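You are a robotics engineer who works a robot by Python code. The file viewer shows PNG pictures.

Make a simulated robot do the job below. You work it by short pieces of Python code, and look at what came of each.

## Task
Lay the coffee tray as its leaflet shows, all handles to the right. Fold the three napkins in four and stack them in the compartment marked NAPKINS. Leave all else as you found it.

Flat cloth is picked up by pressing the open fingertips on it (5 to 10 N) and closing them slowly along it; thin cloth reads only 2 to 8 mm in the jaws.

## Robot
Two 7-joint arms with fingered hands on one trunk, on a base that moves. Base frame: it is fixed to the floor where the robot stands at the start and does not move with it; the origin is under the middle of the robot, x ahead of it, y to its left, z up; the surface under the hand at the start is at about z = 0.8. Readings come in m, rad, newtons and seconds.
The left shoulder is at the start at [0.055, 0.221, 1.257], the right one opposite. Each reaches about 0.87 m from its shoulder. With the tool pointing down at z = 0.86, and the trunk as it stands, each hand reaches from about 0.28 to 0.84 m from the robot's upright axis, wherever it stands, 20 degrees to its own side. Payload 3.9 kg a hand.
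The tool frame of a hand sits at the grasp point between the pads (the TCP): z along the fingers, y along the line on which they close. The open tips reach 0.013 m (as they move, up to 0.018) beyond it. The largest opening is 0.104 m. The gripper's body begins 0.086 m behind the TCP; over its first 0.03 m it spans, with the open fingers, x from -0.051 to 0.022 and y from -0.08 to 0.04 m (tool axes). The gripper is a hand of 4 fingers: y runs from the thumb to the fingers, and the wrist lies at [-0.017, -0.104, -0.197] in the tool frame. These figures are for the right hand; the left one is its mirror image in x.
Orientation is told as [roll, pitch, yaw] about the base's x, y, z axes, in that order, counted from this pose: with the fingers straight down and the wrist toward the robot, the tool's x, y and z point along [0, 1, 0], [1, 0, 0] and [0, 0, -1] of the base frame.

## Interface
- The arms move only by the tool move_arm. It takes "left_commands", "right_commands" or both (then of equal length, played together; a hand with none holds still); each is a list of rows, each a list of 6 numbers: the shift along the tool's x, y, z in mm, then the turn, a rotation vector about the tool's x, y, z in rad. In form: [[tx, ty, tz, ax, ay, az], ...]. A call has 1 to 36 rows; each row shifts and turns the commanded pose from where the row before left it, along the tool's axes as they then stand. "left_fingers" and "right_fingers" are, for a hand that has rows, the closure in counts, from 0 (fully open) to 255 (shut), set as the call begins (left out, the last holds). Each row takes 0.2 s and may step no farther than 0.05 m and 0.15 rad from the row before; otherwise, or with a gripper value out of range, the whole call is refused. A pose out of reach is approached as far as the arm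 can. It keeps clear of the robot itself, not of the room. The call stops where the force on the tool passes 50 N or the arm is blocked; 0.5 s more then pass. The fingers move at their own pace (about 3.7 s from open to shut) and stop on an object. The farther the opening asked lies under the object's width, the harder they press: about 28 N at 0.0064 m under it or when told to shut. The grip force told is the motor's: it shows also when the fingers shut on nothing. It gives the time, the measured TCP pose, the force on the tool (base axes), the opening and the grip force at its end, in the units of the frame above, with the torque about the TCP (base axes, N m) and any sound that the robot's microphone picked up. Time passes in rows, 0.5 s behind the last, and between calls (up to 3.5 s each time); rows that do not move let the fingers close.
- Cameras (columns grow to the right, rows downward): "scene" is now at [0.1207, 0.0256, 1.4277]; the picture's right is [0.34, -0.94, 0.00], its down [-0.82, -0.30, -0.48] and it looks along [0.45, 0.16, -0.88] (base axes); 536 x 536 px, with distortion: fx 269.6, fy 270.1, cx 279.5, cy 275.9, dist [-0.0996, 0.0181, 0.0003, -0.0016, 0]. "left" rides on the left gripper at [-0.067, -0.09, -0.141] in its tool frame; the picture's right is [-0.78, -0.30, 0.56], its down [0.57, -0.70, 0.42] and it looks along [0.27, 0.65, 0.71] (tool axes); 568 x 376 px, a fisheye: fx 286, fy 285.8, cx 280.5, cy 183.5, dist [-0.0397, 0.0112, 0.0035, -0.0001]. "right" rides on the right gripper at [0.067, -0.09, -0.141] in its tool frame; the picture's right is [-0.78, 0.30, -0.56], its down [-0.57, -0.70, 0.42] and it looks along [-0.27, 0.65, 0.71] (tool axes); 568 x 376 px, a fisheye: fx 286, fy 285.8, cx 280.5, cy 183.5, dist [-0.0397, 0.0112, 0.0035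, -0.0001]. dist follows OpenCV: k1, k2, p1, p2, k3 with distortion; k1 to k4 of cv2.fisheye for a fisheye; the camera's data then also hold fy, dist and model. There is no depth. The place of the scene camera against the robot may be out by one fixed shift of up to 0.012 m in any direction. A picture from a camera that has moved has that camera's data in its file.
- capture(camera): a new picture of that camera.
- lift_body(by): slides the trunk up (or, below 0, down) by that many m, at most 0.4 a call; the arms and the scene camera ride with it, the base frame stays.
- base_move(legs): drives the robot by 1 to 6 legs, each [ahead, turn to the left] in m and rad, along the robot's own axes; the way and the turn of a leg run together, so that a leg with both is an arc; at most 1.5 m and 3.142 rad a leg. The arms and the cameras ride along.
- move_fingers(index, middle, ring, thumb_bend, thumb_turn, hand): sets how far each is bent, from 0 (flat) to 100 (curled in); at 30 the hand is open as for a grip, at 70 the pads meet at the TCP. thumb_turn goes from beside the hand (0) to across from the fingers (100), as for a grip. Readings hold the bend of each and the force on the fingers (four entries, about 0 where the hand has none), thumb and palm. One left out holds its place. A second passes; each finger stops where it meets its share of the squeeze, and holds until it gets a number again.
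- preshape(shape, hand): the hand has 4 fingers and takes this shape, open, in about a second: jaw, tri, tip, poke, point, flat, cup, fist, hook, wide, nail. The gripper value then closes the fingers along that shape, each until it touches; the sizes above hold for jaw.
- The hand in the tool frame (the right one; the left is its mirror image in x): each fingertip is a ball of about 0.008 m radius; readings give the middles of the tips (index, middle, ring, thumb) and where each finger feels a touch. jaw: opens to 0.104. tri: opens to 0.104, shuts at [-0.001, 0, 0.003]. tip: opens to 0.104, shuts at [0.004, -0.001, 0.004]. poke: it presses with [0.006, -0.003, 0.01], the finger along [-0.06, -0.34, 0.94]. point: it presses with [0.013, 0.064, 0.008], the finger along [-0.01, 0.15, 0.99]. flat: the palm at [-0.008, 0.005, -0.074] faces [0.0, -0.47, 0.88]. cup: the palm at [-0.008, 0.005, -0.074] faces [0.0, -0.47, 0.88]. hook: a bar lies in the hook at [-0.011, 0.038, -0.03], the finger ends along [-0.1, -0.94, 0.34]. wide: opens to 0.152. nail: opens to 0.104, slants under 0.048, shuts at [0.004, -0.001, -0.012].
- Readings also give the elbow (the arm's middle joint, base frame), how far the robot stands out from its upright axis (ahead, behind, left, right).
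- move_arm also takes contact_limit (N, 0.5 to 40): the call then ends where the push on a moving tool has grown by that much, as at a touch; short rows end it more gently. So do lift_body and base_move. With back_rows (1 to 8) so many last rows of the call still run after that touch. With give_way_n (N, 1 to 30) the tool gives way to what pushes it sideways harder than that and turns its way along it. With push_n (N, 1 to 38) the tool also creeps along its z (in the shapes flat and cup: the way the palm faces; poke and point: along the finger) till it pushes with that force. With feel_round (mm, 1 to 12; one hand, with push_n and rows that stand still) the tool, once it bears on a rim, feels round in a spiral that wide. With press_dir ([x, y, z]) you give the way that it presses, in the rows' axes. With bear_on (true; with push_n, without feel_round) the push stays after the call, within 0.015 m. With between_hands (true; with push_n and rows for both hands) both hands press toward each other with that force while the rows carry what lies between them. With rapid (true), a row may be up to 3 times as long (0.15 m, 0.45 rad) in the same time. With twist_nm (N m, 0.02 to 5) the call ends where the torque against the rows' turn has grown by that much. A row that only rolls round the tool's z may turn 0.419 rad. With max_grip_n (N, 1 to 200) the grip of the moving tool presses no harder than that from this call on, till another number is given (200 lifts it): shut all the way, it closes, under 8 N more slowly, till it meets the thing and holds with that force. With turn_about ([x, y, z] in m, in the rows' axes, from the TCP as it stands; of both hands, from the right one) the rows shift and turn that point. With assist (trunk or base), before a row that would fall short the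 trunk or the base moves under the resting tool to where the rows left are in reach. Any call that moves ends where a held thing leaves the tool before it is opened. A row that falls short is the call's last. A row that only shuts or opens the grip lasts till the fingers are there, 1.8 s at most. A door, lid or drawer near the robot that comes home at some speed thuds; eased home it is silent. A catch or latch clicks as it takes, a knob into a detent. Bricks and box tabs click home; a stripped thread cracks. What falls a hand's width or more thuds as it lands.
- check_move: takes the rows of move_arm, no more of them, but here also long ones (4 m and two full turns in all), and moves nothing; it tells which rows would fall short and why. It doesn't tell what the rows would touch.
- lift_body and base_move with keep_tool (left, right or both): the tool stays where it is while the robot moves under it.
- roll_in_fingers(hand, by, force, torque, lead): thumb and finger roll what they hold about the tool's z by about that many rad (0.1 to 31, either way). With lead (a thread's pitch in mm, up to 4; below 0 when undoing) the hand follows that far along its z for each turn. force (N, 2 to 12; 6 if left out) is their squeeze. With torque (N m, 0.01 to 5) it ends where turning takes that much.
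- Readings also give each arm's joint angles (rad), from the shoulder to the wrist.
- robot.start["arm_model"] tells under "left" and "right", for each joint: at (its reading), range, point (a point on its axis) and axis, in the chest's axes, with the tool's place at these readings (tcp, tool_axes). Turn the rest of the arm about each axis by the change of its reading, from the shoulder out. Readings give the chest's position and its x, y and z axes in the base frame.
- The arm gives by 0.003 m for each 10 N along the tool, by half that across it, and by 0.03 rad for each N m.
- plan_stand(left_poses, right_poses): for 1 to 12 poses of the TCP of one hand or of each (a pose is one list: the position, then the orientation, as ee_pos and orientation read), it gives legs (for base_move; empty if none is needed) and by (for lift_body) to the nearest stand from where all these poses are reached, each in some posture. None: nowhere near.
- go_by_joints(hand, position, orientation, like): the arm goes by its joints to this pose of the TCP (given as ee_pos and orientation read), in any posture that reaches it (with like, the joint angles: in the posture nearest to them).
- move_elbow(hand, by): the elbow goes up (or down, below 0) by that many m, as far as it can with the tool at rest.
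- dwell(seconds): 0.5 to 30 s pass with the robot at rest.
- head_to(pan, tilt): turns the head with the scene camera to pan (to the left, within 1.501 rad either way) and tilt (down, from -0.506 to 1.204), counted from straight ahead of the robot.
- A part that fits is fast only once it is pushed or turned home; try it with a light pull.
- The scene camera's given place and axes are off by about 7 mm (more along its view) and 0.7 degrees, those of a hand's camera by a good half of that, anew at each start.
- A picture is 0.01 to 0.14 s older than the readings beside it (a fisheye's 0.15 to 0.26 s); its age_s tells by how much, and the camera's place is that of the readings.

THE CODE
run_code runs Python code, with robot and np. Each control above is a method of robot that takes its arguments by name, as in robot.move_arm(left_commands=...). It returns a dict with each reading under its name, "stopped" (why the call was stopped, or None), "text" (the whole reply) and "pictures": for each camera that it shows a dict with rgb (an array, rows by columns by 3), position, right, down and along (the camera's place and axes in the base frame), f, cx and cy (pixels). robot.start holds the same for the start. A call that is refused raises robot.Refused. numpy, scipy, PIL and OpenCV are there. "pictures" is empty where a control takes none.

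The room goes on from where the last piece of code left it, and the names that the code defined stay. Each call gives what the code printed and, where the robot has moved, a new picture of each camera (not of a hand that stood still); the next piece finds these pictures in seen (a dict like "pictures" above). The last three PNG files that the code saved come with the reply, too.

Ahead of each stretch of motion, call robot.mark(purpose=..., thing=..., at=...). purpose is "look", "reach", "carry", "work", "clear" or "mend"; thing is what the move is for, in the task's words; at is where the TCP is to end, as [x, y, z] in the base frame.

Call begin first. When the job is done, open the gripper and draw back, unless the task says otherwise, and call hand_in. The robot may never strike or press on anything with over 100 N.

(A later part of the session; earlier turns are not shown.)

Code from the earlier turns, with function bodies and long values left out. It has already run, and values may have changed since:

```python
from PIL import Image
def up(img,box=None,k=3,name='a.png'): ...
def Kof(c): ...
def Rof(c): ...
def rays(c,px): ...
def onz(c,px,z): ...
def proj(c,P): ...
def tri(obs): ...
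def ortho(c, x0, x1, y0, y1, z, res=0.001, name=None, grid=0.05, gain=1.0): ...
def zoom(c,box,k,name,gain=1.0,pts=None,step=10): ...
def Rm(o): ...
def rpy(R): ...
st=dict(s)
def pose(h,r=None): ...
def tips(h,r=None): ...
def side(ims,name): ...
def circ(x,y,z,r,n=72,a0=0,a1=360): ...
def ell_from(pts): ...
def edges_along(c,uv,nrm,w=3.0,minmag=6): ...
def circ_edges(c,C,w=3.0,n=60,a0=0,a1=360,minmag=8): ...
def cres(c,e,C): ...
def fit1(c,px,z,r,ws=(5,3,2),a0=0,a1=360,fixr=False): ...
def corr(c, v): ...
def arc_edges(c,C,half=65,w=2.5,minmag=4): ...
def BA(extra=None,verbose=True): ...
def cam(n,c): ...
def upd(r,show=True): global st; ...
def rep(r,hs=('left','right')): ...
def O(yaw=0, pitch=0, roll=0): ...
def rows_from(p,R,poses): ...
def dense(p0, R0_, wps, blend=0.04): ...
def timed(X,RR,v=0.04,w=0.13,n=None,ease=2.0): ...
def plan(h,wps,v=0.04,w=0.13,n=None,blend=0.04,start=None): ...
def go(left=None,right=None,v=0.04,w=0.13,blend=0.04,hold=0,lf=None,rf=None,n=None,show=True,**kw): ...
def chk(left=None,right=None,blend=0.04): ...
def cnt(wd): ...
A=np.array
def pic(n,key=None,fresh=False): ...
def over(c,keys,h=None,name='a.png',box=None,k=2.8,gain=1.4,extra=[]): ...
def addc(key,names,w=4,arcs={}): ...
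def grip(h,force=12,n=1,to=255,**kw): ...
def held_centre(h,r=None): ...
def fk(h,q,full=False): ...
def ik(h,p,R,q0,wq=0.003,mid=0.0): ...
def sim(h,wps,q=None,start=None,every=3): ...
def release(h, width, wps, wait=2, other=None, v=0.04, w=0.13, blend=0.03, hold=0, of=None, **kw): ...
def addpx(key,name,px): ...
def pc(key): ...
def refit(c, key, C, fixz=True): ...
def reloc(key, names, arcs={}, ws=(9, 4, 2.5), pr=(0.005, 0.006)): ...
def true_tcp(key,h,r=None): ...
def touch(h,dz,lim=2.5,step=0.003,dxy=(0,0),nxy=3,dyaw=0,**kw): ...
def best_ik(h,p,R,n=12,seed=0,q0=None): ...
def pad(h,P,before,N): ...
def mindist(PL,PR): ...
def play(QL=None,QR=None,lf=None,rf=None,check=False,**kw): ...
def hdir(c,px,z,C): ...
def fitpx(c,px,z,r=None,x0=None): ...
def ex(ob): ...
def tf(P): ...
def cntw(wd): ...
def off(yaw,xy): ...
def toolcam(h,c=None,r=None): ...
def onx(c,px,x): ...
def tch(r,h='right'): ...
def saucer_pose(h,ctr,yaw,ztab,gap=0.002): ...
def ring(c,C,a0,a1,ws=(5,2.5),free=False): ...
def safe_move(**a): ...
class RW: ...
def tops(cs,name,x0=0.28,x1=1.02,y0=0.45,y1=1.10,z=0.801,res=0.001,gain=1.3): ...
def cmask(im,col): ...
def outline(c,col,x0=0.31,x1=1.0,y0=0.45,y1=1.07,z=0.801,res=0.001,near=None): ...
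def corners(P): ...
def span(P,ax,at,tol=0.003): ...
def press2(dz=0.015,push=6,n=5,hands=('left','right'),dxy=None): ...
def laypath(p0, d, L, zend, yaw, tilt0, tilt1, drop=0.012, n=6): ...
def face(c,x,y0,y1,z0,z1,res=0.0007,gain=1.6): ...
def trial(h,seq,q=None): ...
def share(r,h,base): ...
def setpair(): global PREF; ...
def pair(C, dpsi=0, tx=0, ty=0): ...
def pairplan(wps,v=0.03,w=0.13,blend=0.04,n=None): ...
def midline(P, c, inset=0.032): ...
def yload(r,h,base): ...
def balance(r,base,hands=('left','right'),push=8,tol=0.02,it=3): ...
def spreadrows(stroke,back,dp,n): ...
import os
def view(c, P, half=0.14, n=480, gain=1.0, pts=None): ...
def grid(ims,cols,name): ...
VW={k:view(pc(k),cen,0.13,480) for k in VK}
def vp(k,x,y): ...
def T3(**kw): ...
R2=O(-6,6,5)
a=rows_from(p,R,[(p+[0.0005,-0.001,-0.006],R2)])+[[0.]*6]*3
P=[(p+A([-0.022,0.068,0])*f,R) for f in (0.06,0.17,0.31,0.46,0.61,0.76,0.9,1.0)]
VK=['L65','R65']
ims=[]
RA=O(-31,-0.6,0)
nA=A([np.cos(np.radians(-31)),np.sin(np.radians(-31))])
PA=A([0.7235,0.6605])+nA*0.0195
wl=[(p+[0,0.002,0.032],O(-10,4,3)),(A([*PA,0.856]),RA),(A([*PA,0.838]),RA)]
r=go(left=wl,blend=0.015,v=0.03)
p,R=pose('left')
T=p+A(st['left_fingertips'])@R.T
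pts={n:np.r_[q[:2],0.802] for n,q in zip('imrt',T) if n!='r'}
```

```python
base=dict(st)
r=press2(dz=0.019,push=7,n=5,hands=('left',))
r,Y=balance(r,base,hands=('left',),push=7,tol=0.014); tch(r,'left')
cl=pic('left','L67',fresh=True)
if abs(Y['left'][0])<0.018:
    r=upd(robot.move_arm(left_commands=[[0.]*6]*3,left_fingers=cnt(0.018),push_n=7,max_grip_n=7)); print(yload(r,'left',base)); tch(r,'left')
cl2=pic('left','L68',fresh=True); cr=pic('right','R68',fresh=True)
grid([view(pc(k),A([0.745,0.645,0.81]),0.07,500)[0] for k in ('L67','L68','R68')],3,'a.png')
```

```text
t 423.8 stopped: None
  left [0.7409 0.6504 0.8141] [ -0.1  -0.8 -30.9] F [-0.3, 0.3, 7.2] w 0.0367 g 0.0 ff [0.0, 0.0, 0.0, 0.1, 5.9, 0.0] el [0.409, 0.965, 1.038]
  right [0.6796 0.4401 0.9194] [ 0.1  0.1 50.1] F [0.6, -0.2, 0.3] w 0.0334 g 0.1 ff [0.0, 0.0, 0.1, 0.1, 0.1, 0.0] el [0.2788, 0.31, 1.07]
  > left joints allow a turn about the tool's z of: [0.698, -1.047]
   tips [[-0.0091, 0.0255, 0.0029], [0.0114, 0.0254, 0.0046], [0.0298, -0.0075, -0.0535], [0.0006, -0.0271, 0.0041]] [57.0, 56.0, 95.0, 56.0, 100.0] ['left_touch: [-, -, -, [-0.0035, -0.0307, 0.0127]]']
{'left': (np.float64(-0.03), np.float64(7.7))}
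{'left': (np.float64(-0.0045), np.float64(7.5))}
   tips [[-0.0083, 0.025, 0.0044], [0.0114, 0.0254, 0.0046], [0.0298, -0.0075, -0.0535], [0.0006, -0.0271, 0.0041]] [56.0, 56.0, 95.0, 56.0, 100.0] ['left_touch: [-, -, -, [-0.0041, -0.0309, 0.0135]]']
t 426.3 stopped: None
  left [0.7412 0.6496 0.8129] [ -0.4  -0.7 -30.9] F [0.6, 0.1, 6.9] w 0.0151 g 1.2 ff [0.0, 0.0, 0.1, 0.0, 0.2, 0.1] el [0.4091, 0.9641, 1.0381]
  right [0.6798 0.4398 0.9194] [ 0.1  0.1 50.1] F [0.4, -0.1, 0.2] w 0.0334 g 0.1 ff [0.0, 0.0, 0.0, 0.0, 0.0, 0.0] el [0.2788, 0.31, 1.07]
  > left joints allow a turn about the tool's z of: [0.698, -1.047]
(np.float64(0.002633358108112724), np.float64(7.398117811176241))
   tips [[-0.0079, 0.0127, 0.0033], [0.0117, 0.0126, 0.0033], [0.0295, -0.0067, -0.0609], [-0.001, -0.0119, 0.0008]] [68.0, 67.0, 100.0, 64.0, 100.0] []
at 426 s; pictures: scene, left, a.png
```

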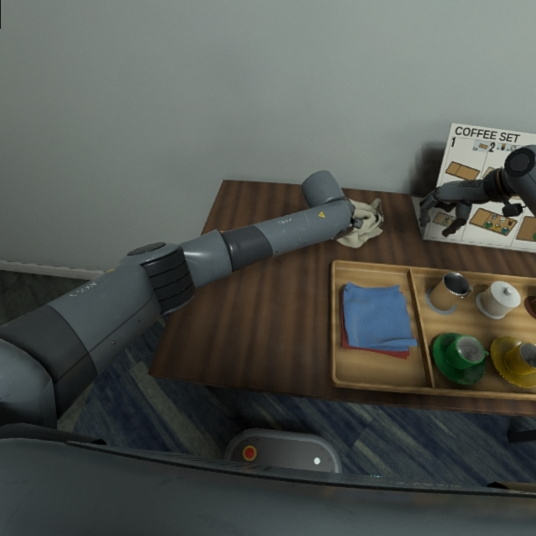

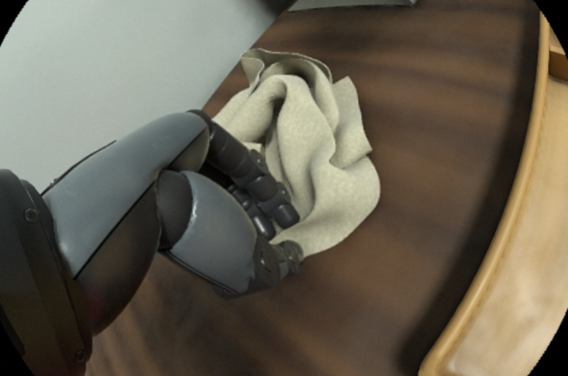

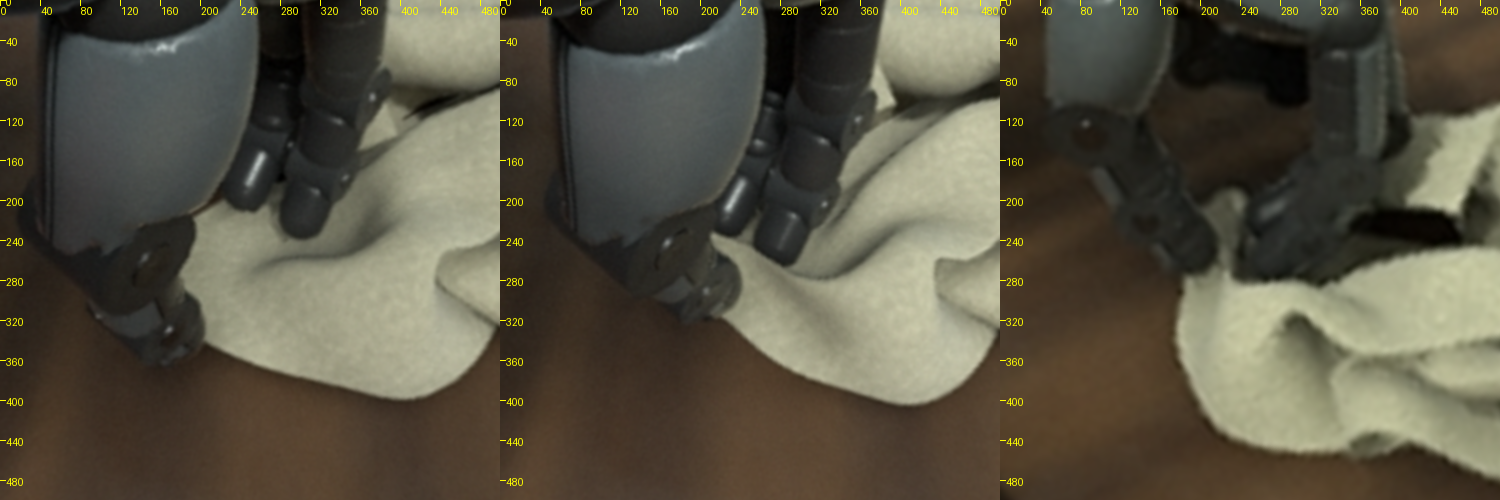

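```python
r=upd(robot.move_arm(left_commands=[[0.]*6]*3,left_fingers=255,push_n=6,max_grip_n=15)); tch(r,'left')
if r['left_grip_width']>0.002:
    robot.mark(purpose='work',thing='beige napkin',at=[0.70,0.76,0.835])
    p,R=pose('left')
    r=go(left=[(p+[-0.003,0.008,0.02],R),(A([0.705,0.765,0.835]),O(-22,-0.6))],v=0.02,blend=0.015); tch(r,'left')
cl=pic('left','L69',fresh=True); cr=pic('right','R69',fresh=True); sc=pic('scene','S49',fresh=True)
grid([view(pc(k),A([0.76,0.64,0.81]),0.17,500)[0] for k in ('L69','R69','S49')],3,'a.png')
```

```text
t 427.3 stopped: None
  left [0.7414 0.6498 0.813 ] [ -0.4  -0.7 -30.9] F [0.2, 0.0, 5.5] w 0.0067 g 14.9 ff [0.1, 0.0, 0.0, 0.1, 0.0, 0.1] el [0.4091, 0.965, 1.0379]
  right [0.6798 0.44   0.9193] [ 0.1  0.1 50.1] F [0.3, -0.3, 0.1] w 0.0334 g 0.0 ff [0.0, 0.0, 0.1, 0.0, 0.0, 0.1] el [0.2788, 0.31, 1.07]
  > left joints allow a turn about the tool's z of: [0.698, -1.047]
   tips [[-0.007, 0.0084, 0.0031], [0.0114, 0.0073, 0.0021], [0.0305, -0.0049, -0.0625], [-0.0014, -0.0064, 0.001]] [70.0, 71.0, 100.0, 68.0, 100.0] []
t 429.6 stopped: None
  left [0.7047 0.7659 0.8322] [  0.1  -0.3 -22.1] F [0.1, -0.1, -0.4] w 0.0045 g 15.1 ff [0.0, 0.0, 0.1, 0.1, 0.0, 0.0] el [0.3759, 1.078, 1.0149]
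  right [0.6805 0.4399 0.9188] [ 0.2  0.1 50.1] F [0.4, -0.3, 0.4] w 0.0334 g 0.1 ff [0.0, 0.0, 0.1, 0.0, 0.1, 0.0] el [0.2788, 0.31, 1.07]
  > left joints allow a turn about the tool's z of: [1.571, -1.92]
   tips [[-0.007, 0.0084, 0.0031], [0.0114, 0.0073, 0.0021], [0.0296, -0.005, -0.064], [-0.0005, -0.0068, 0.0011]] [70.0, 71.0, 100.0, 68.0, 100.0] []
at 430 s; pictures: scene, left, a.png
```

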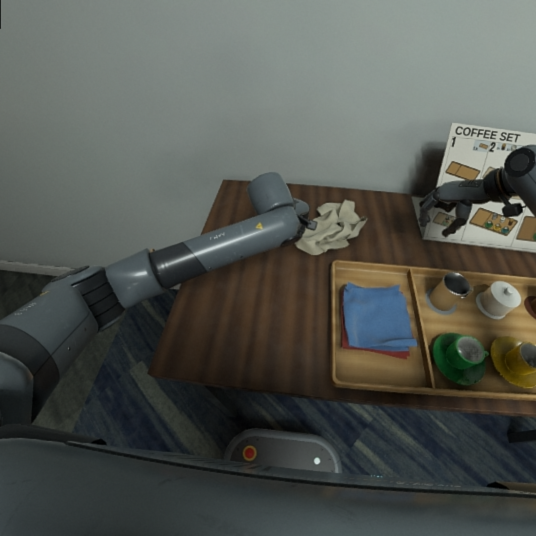

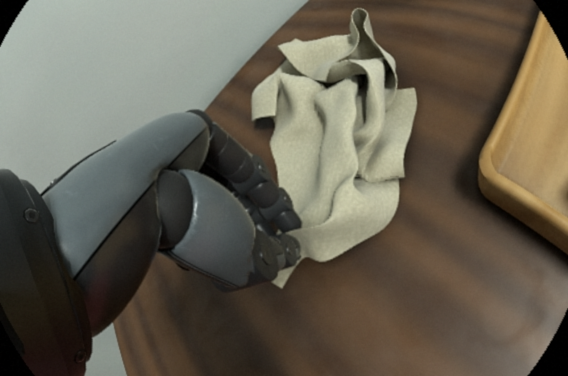

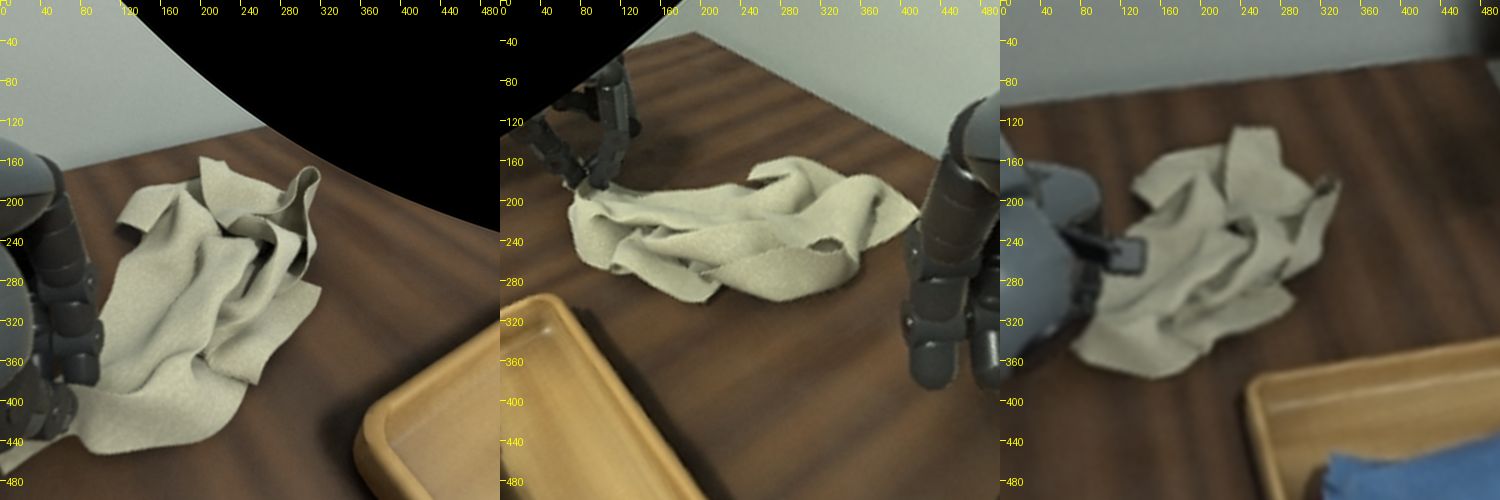

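```python
ims=[]
for k in ('L69','S49','R69'):
    ortho(pc(k),0.64,0.86,0.55,0.75,0.802,0.0004,'_t.png',grid=0.02); ims.append(Image.open('_t.png').copy())
os.remove('_t.png'); side(ims,'a.png')
VW.update({k:view(pc(k),A([0.76,0.64,0.81]),0.17,500) for k in ('L69','R69','S49')})
print('B',T3(L69=(321,289),R69=(205,302),S49=(294,299)))
print('tuck',T3(L69=(258,384),S49=(205,353)))
```

```text
B (array([0.7085, 0.6215, 0.8078]), array([1.4, 0.3, 0.4]))
tuck (array([0.6747, 0.6888, 0.8105]), array([0.9, 0.2]))
at 430 s; pictures: a.png
```

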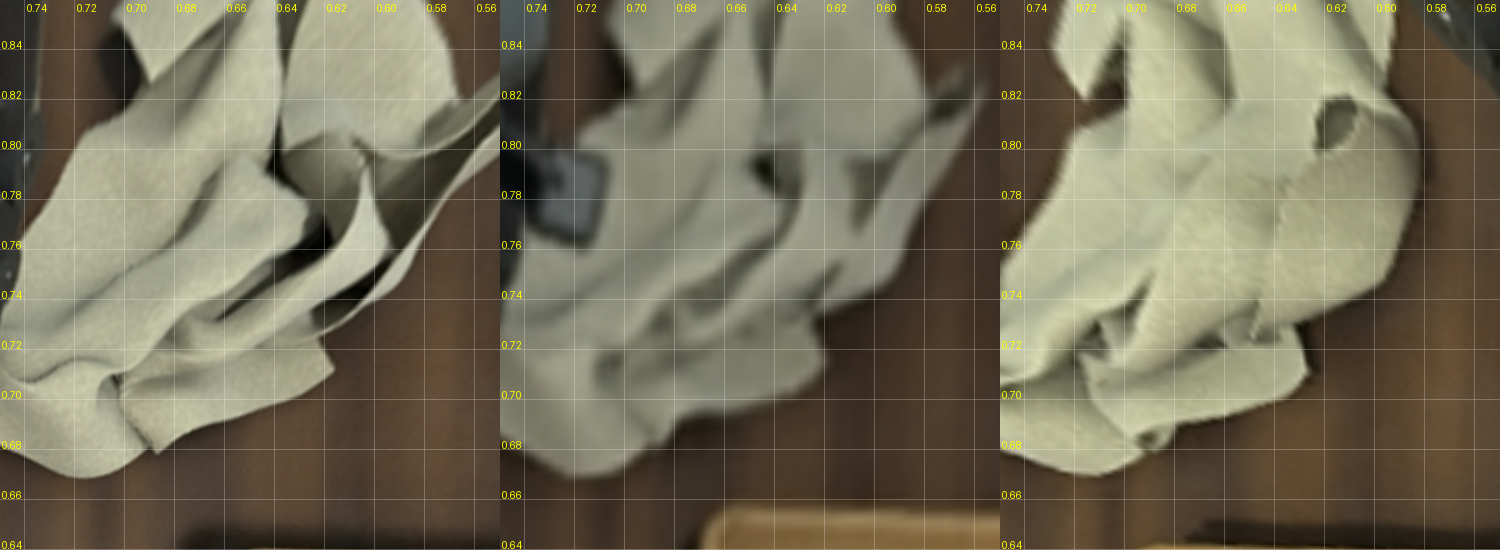

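```python
robot.mark(purpose='carry',thing='beige napkin',at=[0.67,0.93,0.835])
wl=[(A([0.70,0.85,0.833]),O(-18,-0.6)),(A([0.675,0.935,0.833]),O(-14,-0.6))]
wr=[(A([0.665,0.56,0.915]),O(38,2)),(A([0.645,0.70,0.895]),O(25,4))]
rr=chk(left=wl,right=wr)
r=go(left=wl,right=wr,v=0.025); tch(r,'left')
cl=pic('left','L70',fresh=True); cr=pic('right','R70',fresh=True); sc=pic('scene','S50',fresh=True)
VW.update({k:view(pc(k),A([0.73,0.80,0.81]),0.17,500) for k in ('L70','R70','S50')})
grid([VW[k][0] for k in ('L70','R70','S50')],3,'a.png')
ims=[]
for k in ('L70','R70'):
    ortho(pc(k),0.60,0.84,0.70,0.95,0.802,0.0004,'_t.png',grid=0.02); ims.append(Image.open('_t.png').copy())
os.remove('_t.png'); side(ims,'b.png')
```

```text
9 every row is in reach
left fingertips at the last pose, as now bent (base frame): [[0.681, 0.926, 0.831], [0.684, 0.944, 0.832], [0.676, 0.965, 0.898], [0.668, 0.936, 0.832]]
right fingertips at the last pose, as now bent (base frame): [[0.665, 0.719, 0.889], [0.673, 0.701, 0.889], [0.655, 0.671, 0.949], [0.622, 0.689, 0.893]]
t 432.6 stopped: None
  left [0.6747 0.9344 0.8335] [  0.2  -0.6 -14. ] F [-0.3, -0.4, -0.5] w 0.0045 g 15.0 ff [0.0, 0.1, 0.0, 0.0, 0.1, 0.0] el [0.297, 1.1889, 1.0299]
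  right [0.6455 0.6998 0.8947] [ 0.   3.9 25.1] F [0.6, -0.4, 0.3] w 0.0334 g 0.0 ff [0.0, 0.1, 0.0, 0.0, 0.0, 0.0] el [0.3331, 0.4042, 1.01]
  > left joints allow a turn about the tool's z of: [3.491, -1.571]
  > right joints allow a turn about the tool's z of: [1.222, -2.618]
   tips [[-0.007, 0.0084, 0.0031], [0.0114, 0.0073, 0.0021], [0.0296, -0.005, -0.064], [-0.0005, -0.0068, 0.0011]] [70.0, 71.0, 100.0, 68.0, 100.0] []
at 433 s; pictures: scene, right, left, a.png, b.png
```

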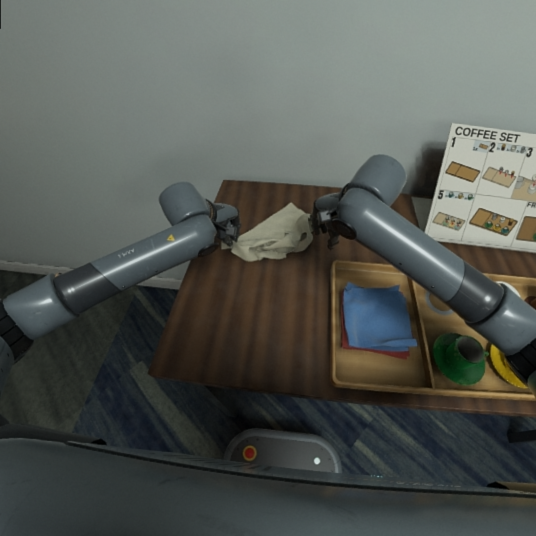

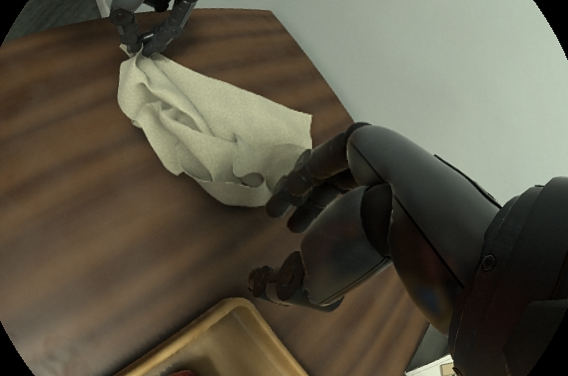

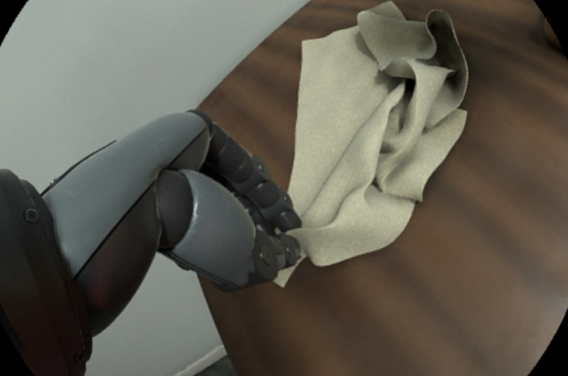

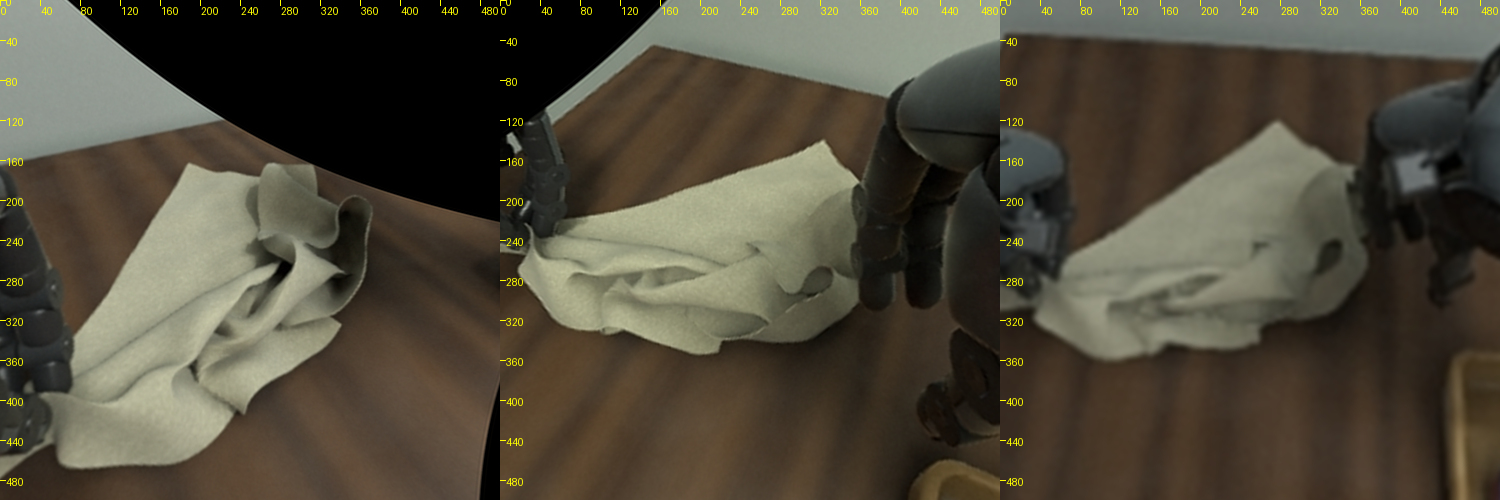

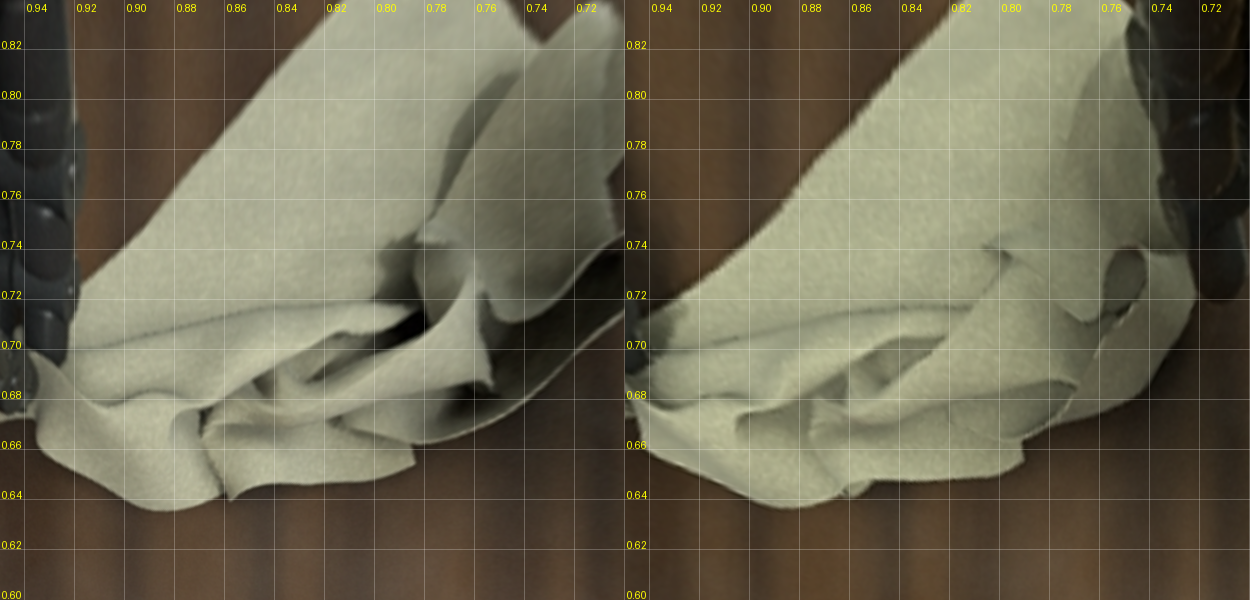

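```python
print('B',T3(L70=(341,324),R70=(218,351),S50=(260,343)))
Rd=O(10,4,-2); idx=A(st['right_fingertips'][0]); tip=A([0.655,0.827]); T=np.r_[tip-(Rd@idx)[:2],0.845]
print(T,(T+A(st['right_fingertips'])@Rd.T).round(4))
pl,Rl=pose('left')
wl=[(pl,O(-34,-0.6))]; wr=[(T+[-0.004,-0.02,0.03],O(14,4)),(T,Rd)]
rr=chk(left=wl,right=wr,blend=0.02)
robot.mark(purpose='reach',thing='beige napkin, right corner',at=[*T[:2].tolist(),0.816])
r=go(left=wl,right=wr,blend=0.02,v=0.03)
cl=pic('left','L71',fresh=True); cr=pic('right','R71',fresh=True)
p,R=pose('right'); Tp=p+A(st['right_fingertips'])@R.T; print(Tp.round(4))
pts={n:np.r_[q[:2],0.803] for n,q in zip('imrt',Tp) if n!='r'}
grid([view(pc(k),A([0.665,0.815,0.81]),0.08,600,pts=pts)[0] for k in ('L71','R71')],2,'a.png')
```

```text
B (array([0.6521, 0.7885, 0.8079]), array([0.7, 1.7, 0.5]))
[0.6318 0.8137 0.845 ] [[0.655  0.827  0.8384]
 [0.6584 0.8066 0.8399]
 [0.6335 0.7858 0.9005]
 [0.6059 0.8103 0.8437]]
6 every row is in reach
left fingertips at the last pose, as now bent (base frame): [[0.677, 0.924, 0.831], [0.686, 0.94, 0.832], [0.686, 0.963, 0.898], [0.668, 0.939, 0.833]]
right fingertips at the last pose, as now bent (base frame): [[0.656, 0.826, 0.839], [0.659, 0.807, 0.839], [0.634, 0.785, 0.9], [0.606, 0.809, 0.844]]
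t 434.5 stopped: None
  left [0.6747 0.9349 0.8336] [  0.2  -0.8 -33.9] F [-0.3, -0.3, -0.5] w 0.0045 g 15.1 ff [0.0, 0.1, 0.1, 0.0, 0.1, 0.0] el [0.3029, 1.2019, 1.0559]
  right [0.6317 0.8133 0.8444] [-2.3  3.8  9.8] F [0.6, -0.3, 0.1] w 0.0334 g 0.1 ff [0.0, 0.0, 0.0, 0.0, 0.1, 0.0] el [0.357, 0.5002, 0.988]
  > left joints allow a turn about the tool's z of: [3.142, -0.524]
  > right joints allow a turn about the tool's z of: [0.873, -2.269]
[[0.655  0.8265 0.8379]
 [0.6583 0.8061 0.8395]
 [0.6331 0.7856 0.9   ]
 [0.6058 0.8099 0.843 ]]
at 434 s; pictures: scene, right, left, a.png
```

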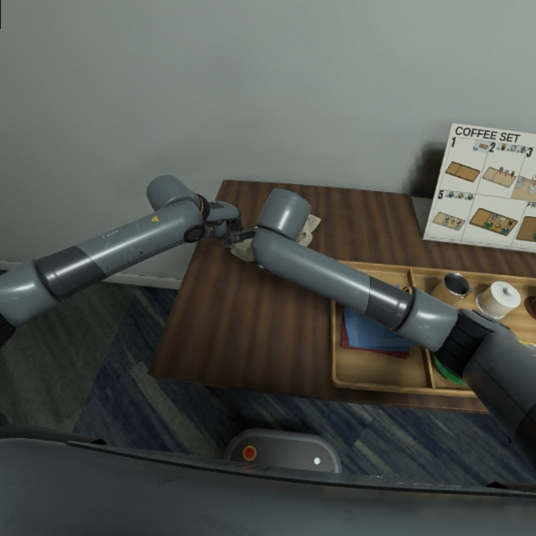

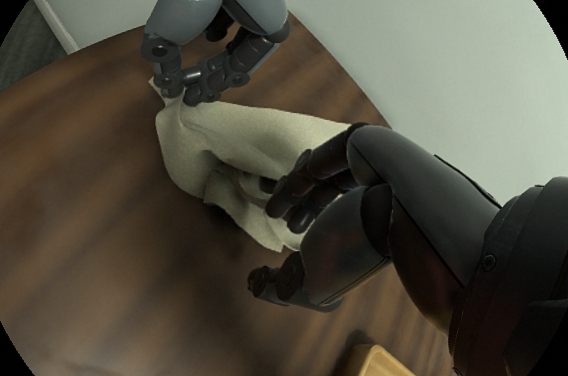

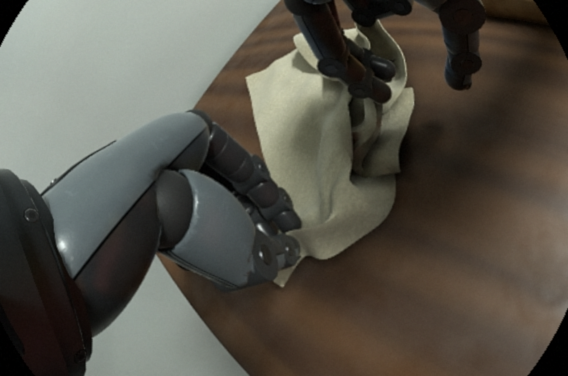

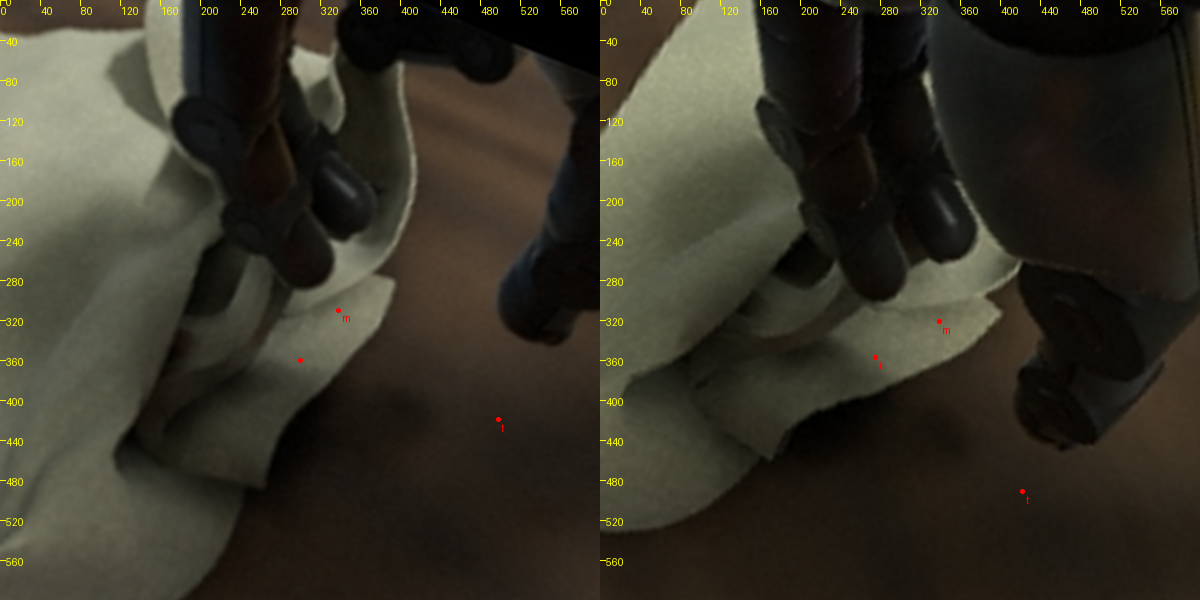

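```python
robot.mark(purpose='work',thing='beige napkin, right corner',at=[0.565,0.775,0.816])
p,R=pose('right')
a=rows_from(p,R,[(p+[-0.002,0.001,-0.012],R),(p+[-0.001,0.002,-0.022],R)])+[[0.]*6]*4
r=upd(robot.move_arm(right_commands=a,push_n=5)); tch(r,'right')
p,R=pose('right')
P=[(p+A([-0.066,-0.04,0])*f,R) for f in (0.05,0.14,0.26,0.39,0.52,0.65,0.78,0.9,1.0)]
r=play(QR=P,push_n=5); tch(r,'right')
cl=pic('left','L72',fresh=True); cr=pic('right','R72',fresh=True); sc=pic('scene','S51',fresh=True)
VW.update({k:view(pc(k),A([0.66,0.82,0.81]),0.15,700) for k in ('L72','R72')})
grid([VW[k][0] for k in ('L72','R72')],2,'a.png')
ims=[]
for k in ('L72','R72'):
    ortho(pc(k),0.54,0.78,0.70,0.95,0.802,0.0004,'_t.png',grid=0.02,gain=1.3); ims.append(Image.open('_t.png').copy())
os.remove('_t.png'); side(ims,'b.png')
```

```text
t 435.9 stopped: None
  left [0.6744 0.9349 0.8336] [  0.2  -0.8 -33.9] F [-0.4, -0.2, -0.4] w 0.0045 g 14.7 ff [0.0, 0.1, 0.0, 0.0, 0.0, 0.0] el [0.3029, 1.2019, 1.0559]
  right [0.6303 0.8154 0.816 ] [-2.1  3.7  9.7] F [0.3, -1.0, 4.7] w 0.0336 g 0.1 ff [1.3, 0.0, 0.0, 0.1, 0.0, 0.0] el [0.349, 0.5021, 0.9801]
  > right joints allow a turn about the tool's z of: [0.698, -2.094]
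   tips [[0.0092, 0.0256, 0.0045], [-0.0115, 0.0253, 0.0037], [-0.0297, -0.007, -0.0541], [0.0012, -0.0259, 0.0031]] [56.0, 56.0, 95.0, 57.0, 100.0] ['right_touch: [[0.0138, 0.0268, 0.013], -, -, -]']
t 438.2 stopped: None
  left [0.6745 0.9349 0.8334] [  0.2  -0.8 -33.9] F [-0.4, -0.3, -0.3] w 0.0045 g 15.3 ff [0.0, 0.1, 0.0, 0.1, 0.0, 0.0] el [0.3029, 1.2019, 1.0559]
  right [0.5647 0.7751 0.8161] [-2.   3.6  9.8] F [1.2, -0.3, 3.8] w 0.0343 g 0.0 ff [0.9, 0.0, 0.0, 0.0, 0.1, 0.1] el [0.3071, 0.4511, 0.9591]
  > right joints allow a turn about the tool's z of: [0.873, -3.84]
   tips [[0.0092, 0.0256, 0.0045], [-0.0115, 0.0253, 0.0037], [-0.0297, -0.007, -0.0541], [0.0002, -0.0275, 0.0034]] [56.0, 56.0, 95.0, 57.0, 100.0] ['right_touch: [[0.0143, 0.027, 0.0133], -, -, -]']
at 438 s; pictures: scene, right, a.png, b.png
```

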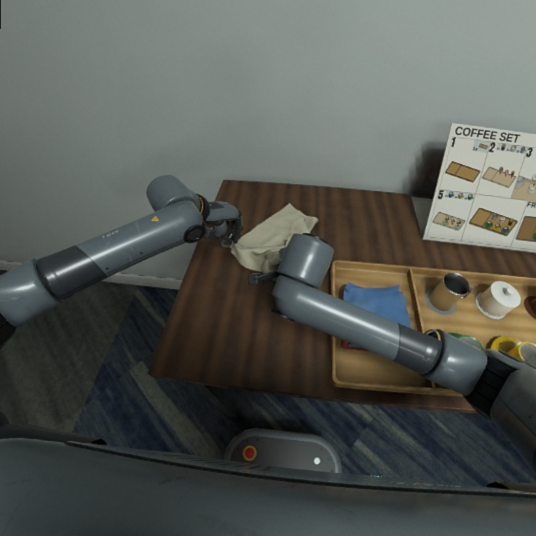

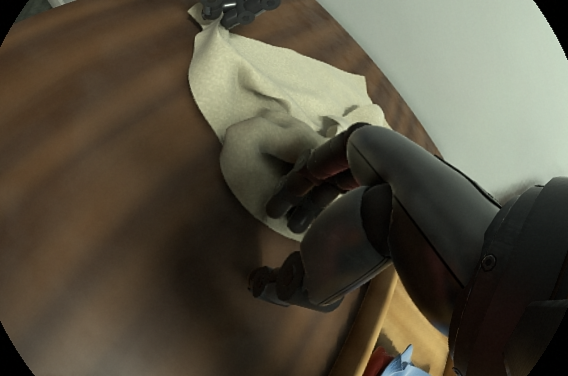

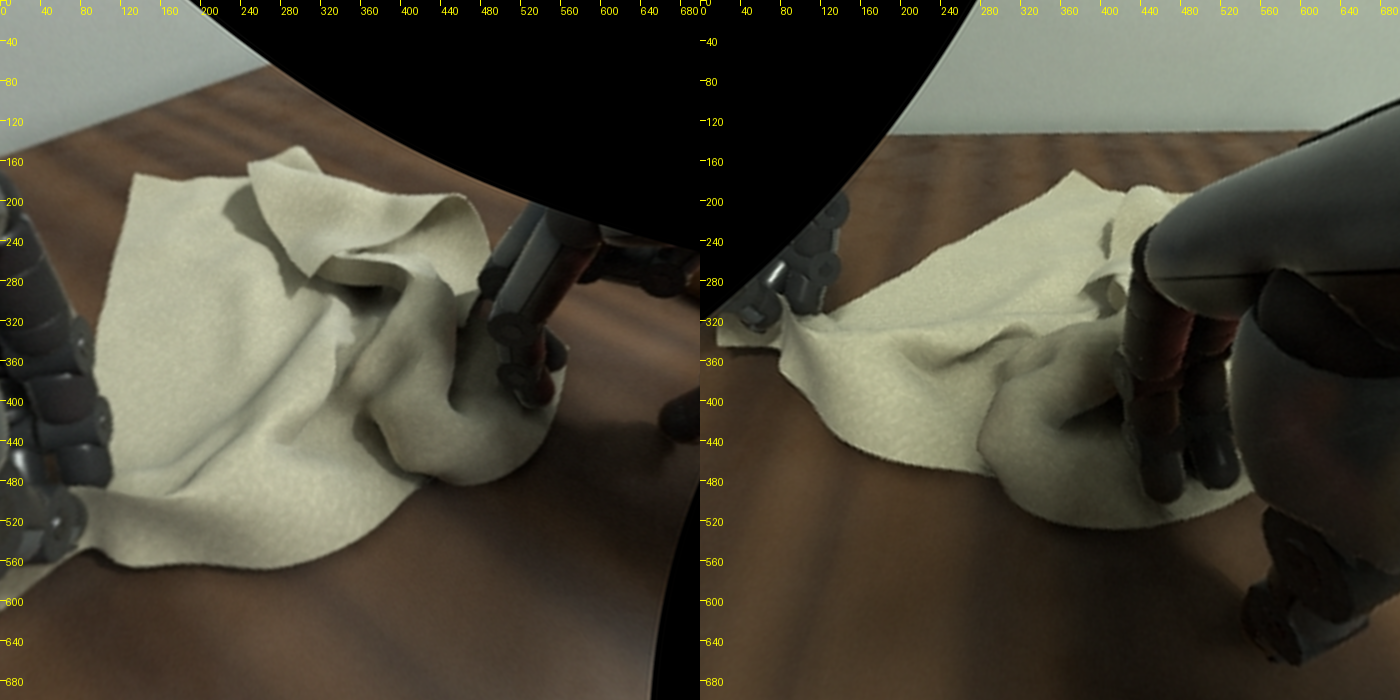

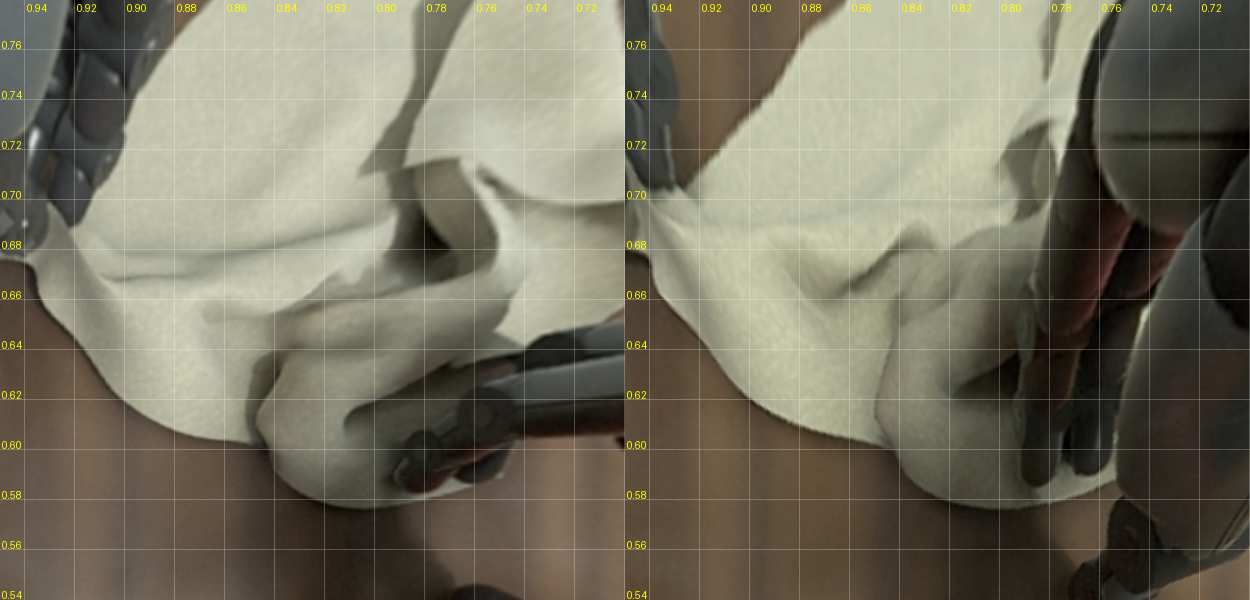

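```python
p,R=pose('right')
P=[(p+A([-0.03,-0.022,0])*f,R) for f in (0.15,0.45,0.78,1.0)]
r=play(QR=P,push_n=5)
p,R=pose('right')
r=go(right=[(p+[0,0,0.02],R),(p+[0.018,-0.004,0.036],O(12,0,0))],n=4,blend=0.01)
cl=pic('left','L73',fresh=True); cr=pic('right','R73',fresh=True); sc=pic('scene','S52',fresh=True)
VW.update({k:view(pc(k),A([0.60,0.78,0.81]),0.10,700) for k in ('L73','R73')})
grid([VW[k][0] for k in ('L73','R73')],2,'a.png')
ims=[]
for k in ('L73','R73'):
    ortho(pc(k),0.52,0.70,0.68,0.88,0.802,0.0003,'_t.png',grid=0.02,gain=1.4); ims.append(Image.open('_t.png').copy())
os.remove('_t.png'); side(ims,'b.png')
```

```text
t 439.5 stopped: None
  left [0.6745 0.935  0.8333] [  0.1  -0.8 -33.9] F [-0.3, -0.4, -0.4] w 0.0045 g 14.6 ff [0.1, 0.0, 0.1, 0.0, 0.1, 0.1] el [0.3029, 1.2019, 1.0559]
  right [0.5344 0.7535 0.816 ] [-2.   3.6  9.8] F [1.5, 0.3, 4.3] w 0.0347 g 0.0 ff [1.1, 0.1, 0.2, 0.1, 0.0, 0.0] el [0.283, 0.4269, 0.9541]
  > right joints allow a turn about the tool's z of: [0.873, -4.189]
t 440.7 stopped: None
  left [0.6747 0.9349 0.8332] [  0.2  -0.7 -33.9] F [-0.4, -0.2, -0.4] w 0.0045 g 15.2 ff [0.1, 0.0, 0.1, 0.0, 0.0, 0.1] el [0.3029, 1.2019, 1.0559]
  right [0.5525 0.7489 0.8495] [ 0.   0.6 11.9] F [0.6, -0.3, 0.1] w 0.0347 g 0.0 ff [0.0, 0.0, 0.0, 0.0, 0.0, 0.1] el [0.2878, 0.4179, 0.962]
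  > right joints allow a turn about the tool's z of: [0.873, -4.189]
at 441 s; pictures: scene, right, a.png, b.png
```

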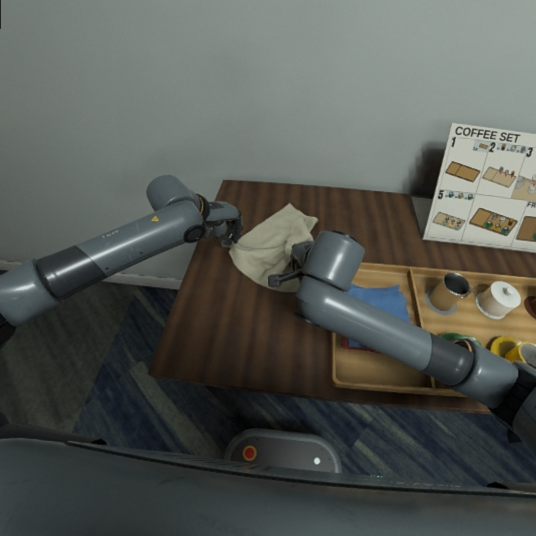

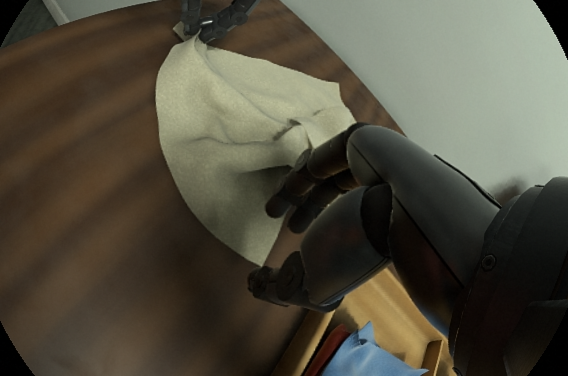

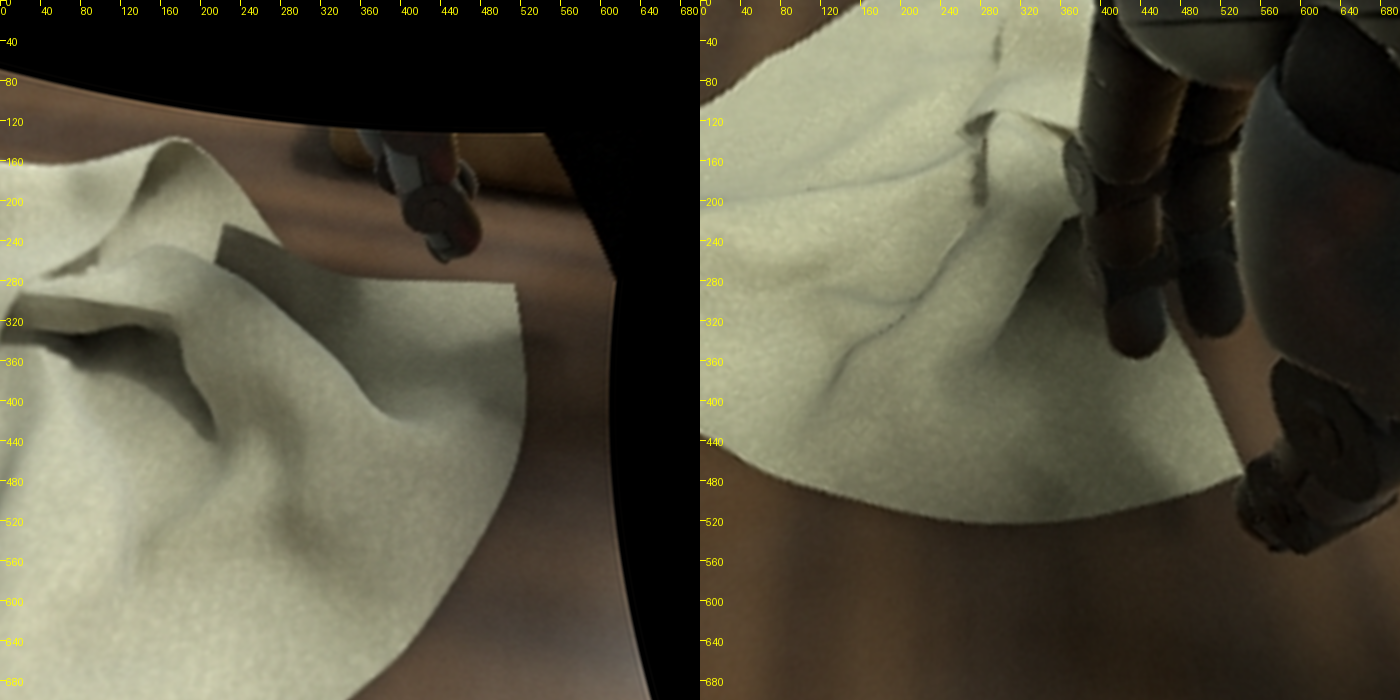

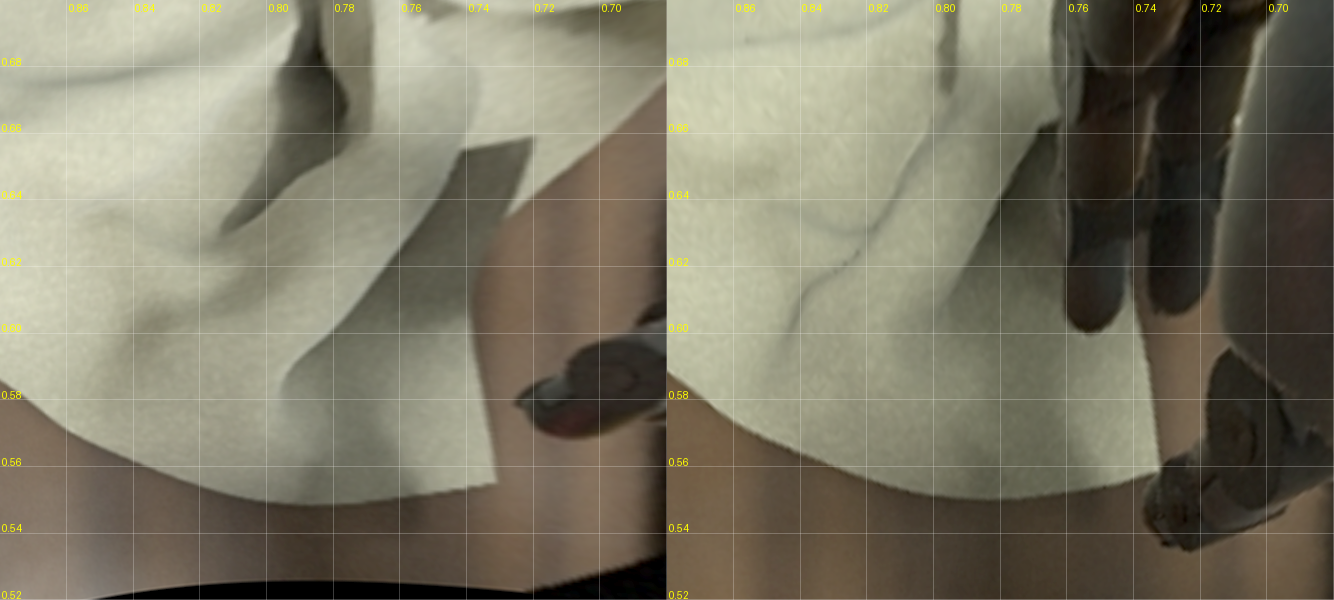

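```python
robot.mark(purpose='reach',thing='beige napkin, right corner',at=[0.572,0.765,0.813])
nB=A([np.cos(np.radians(10)),np.sin(np.radians(10))]); PB=A([0.552,0.7615])+nB*0.0205; RBq=O(10,0.1)
r=go(right=[(A([*PB,0.842]),RBq),(A([*PB,0.832]),RBq)],n=3,blend=0.008,rf=cnt(0.038),show=False)
base=dict(st)
r=press2(dz=0.014,push=7,n=5,hands=('right',))
r,Y=balance(r,base,hands=('right',),push=7,tol=0.014); tch(r,'right')
cr=pic('right','R74',fresh=True)
if abs(Y['right'][0])<0.018:
    r=upd(robot.move_arm(right_commands=[[0.]*6]*3,right_fingers=cnt(0.019),push_n=7,max_grip_n=7)); print(yload(r,'right',base)); tch(r,'right')
cr=pic('right','R75',fresh=True); cl=pic('left','L75',fresh=True)
grid([view(pc(k),A([0.575,0.77,0.81]),0.07,500)[0] for k in ('R74','R75','L75')],3,'a.png')
```

```text
t 443.3 stopped: None
  left [0.6744 0.9347 0.8333] [  0.2  -0.8 -33.9] F [-0.1, -0.3, 0.2] w 0.0045 g 15.0 ff [0.0, 0.0, 0.0, 0.0, 0.0, 0.0] el [0.3029, 1.2019, 1.0559]
  right [0.5724 0.7655 0.8137] [ 0.1 -0.3 10.2] F [1.2, -1.4, 5.6] w 0.0381 g 0.0 ff [0.0, 0.0, 0.1, 0.1, 3.4, 0.0] el [0.291, 0.4379, 0.954]
  > right joints allow a turn about the tool's z of: [1.047, -4.014]
   tips [[0.008, 0.0273, 0.004], [-0.0106, 0.0262, 0.0038], [-0.0297, -0.007, -0.0541], [0.0, -0.0281, 0.0031]] [55.0, 56.0, 95.0, 55.0, 100.0] ['right_touch: [-, -, -, [0.0039, -0.033, 0.0128]]']
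{'right': (np.float64(-0.0191), np.float64(5.4))}
{'right': (np.float64(0.0087), np.float64(5.3))}
   tips [[0.008, 0.0273, 0.004], [-0.0106, 0.0262, 0.0038], [-0.0297, -0.007, -0.0541], [0.0014, -0.0287, 0.0031]] [55.0, 56.0, 95.0, 55.0, 100.0] ['right_touch: [-, -, -, [0.0054, -0.0322, 0.013]]']
t 446.0 stopped: None
  left [0.6743 0.9349 0.8336] [  0.2  -0.8 -33.9] F [0.1, -0.1, -0.1] w 0.0045 g 14.7 ff [0.1, 0.1, 0.0, 0.0, 0.0, 0.0] el [0.3029, 1.2019, 1.0559]
  right [0.5734 0.7666 0.8128] [ 0.3 -0.3 10.2] F [1.9, 0.1, 6.5] w 0.0168 g 2.0 ff [0.0, 0.0, 0.1, 0.1, 0.1, 0.0] el [0.291, 0.4379, 0.954]
  > right joints allow a turn about the tool's z of: [1.047, -4.014]
(np.float64(0.014122949184087281), np.float64(6.289724691978187))
   tips [[0.0079, 0.014, 0.0033], [-0.011, 0.0141, 0.0031], [-0.0307, -0.0063, -0.0615], [0.0011, -0.0115, 0.0012]] [66.0, 66.0, 100.0, 64.0, 100.0] []
at 446 s; pictures: scene, right, a.png
```

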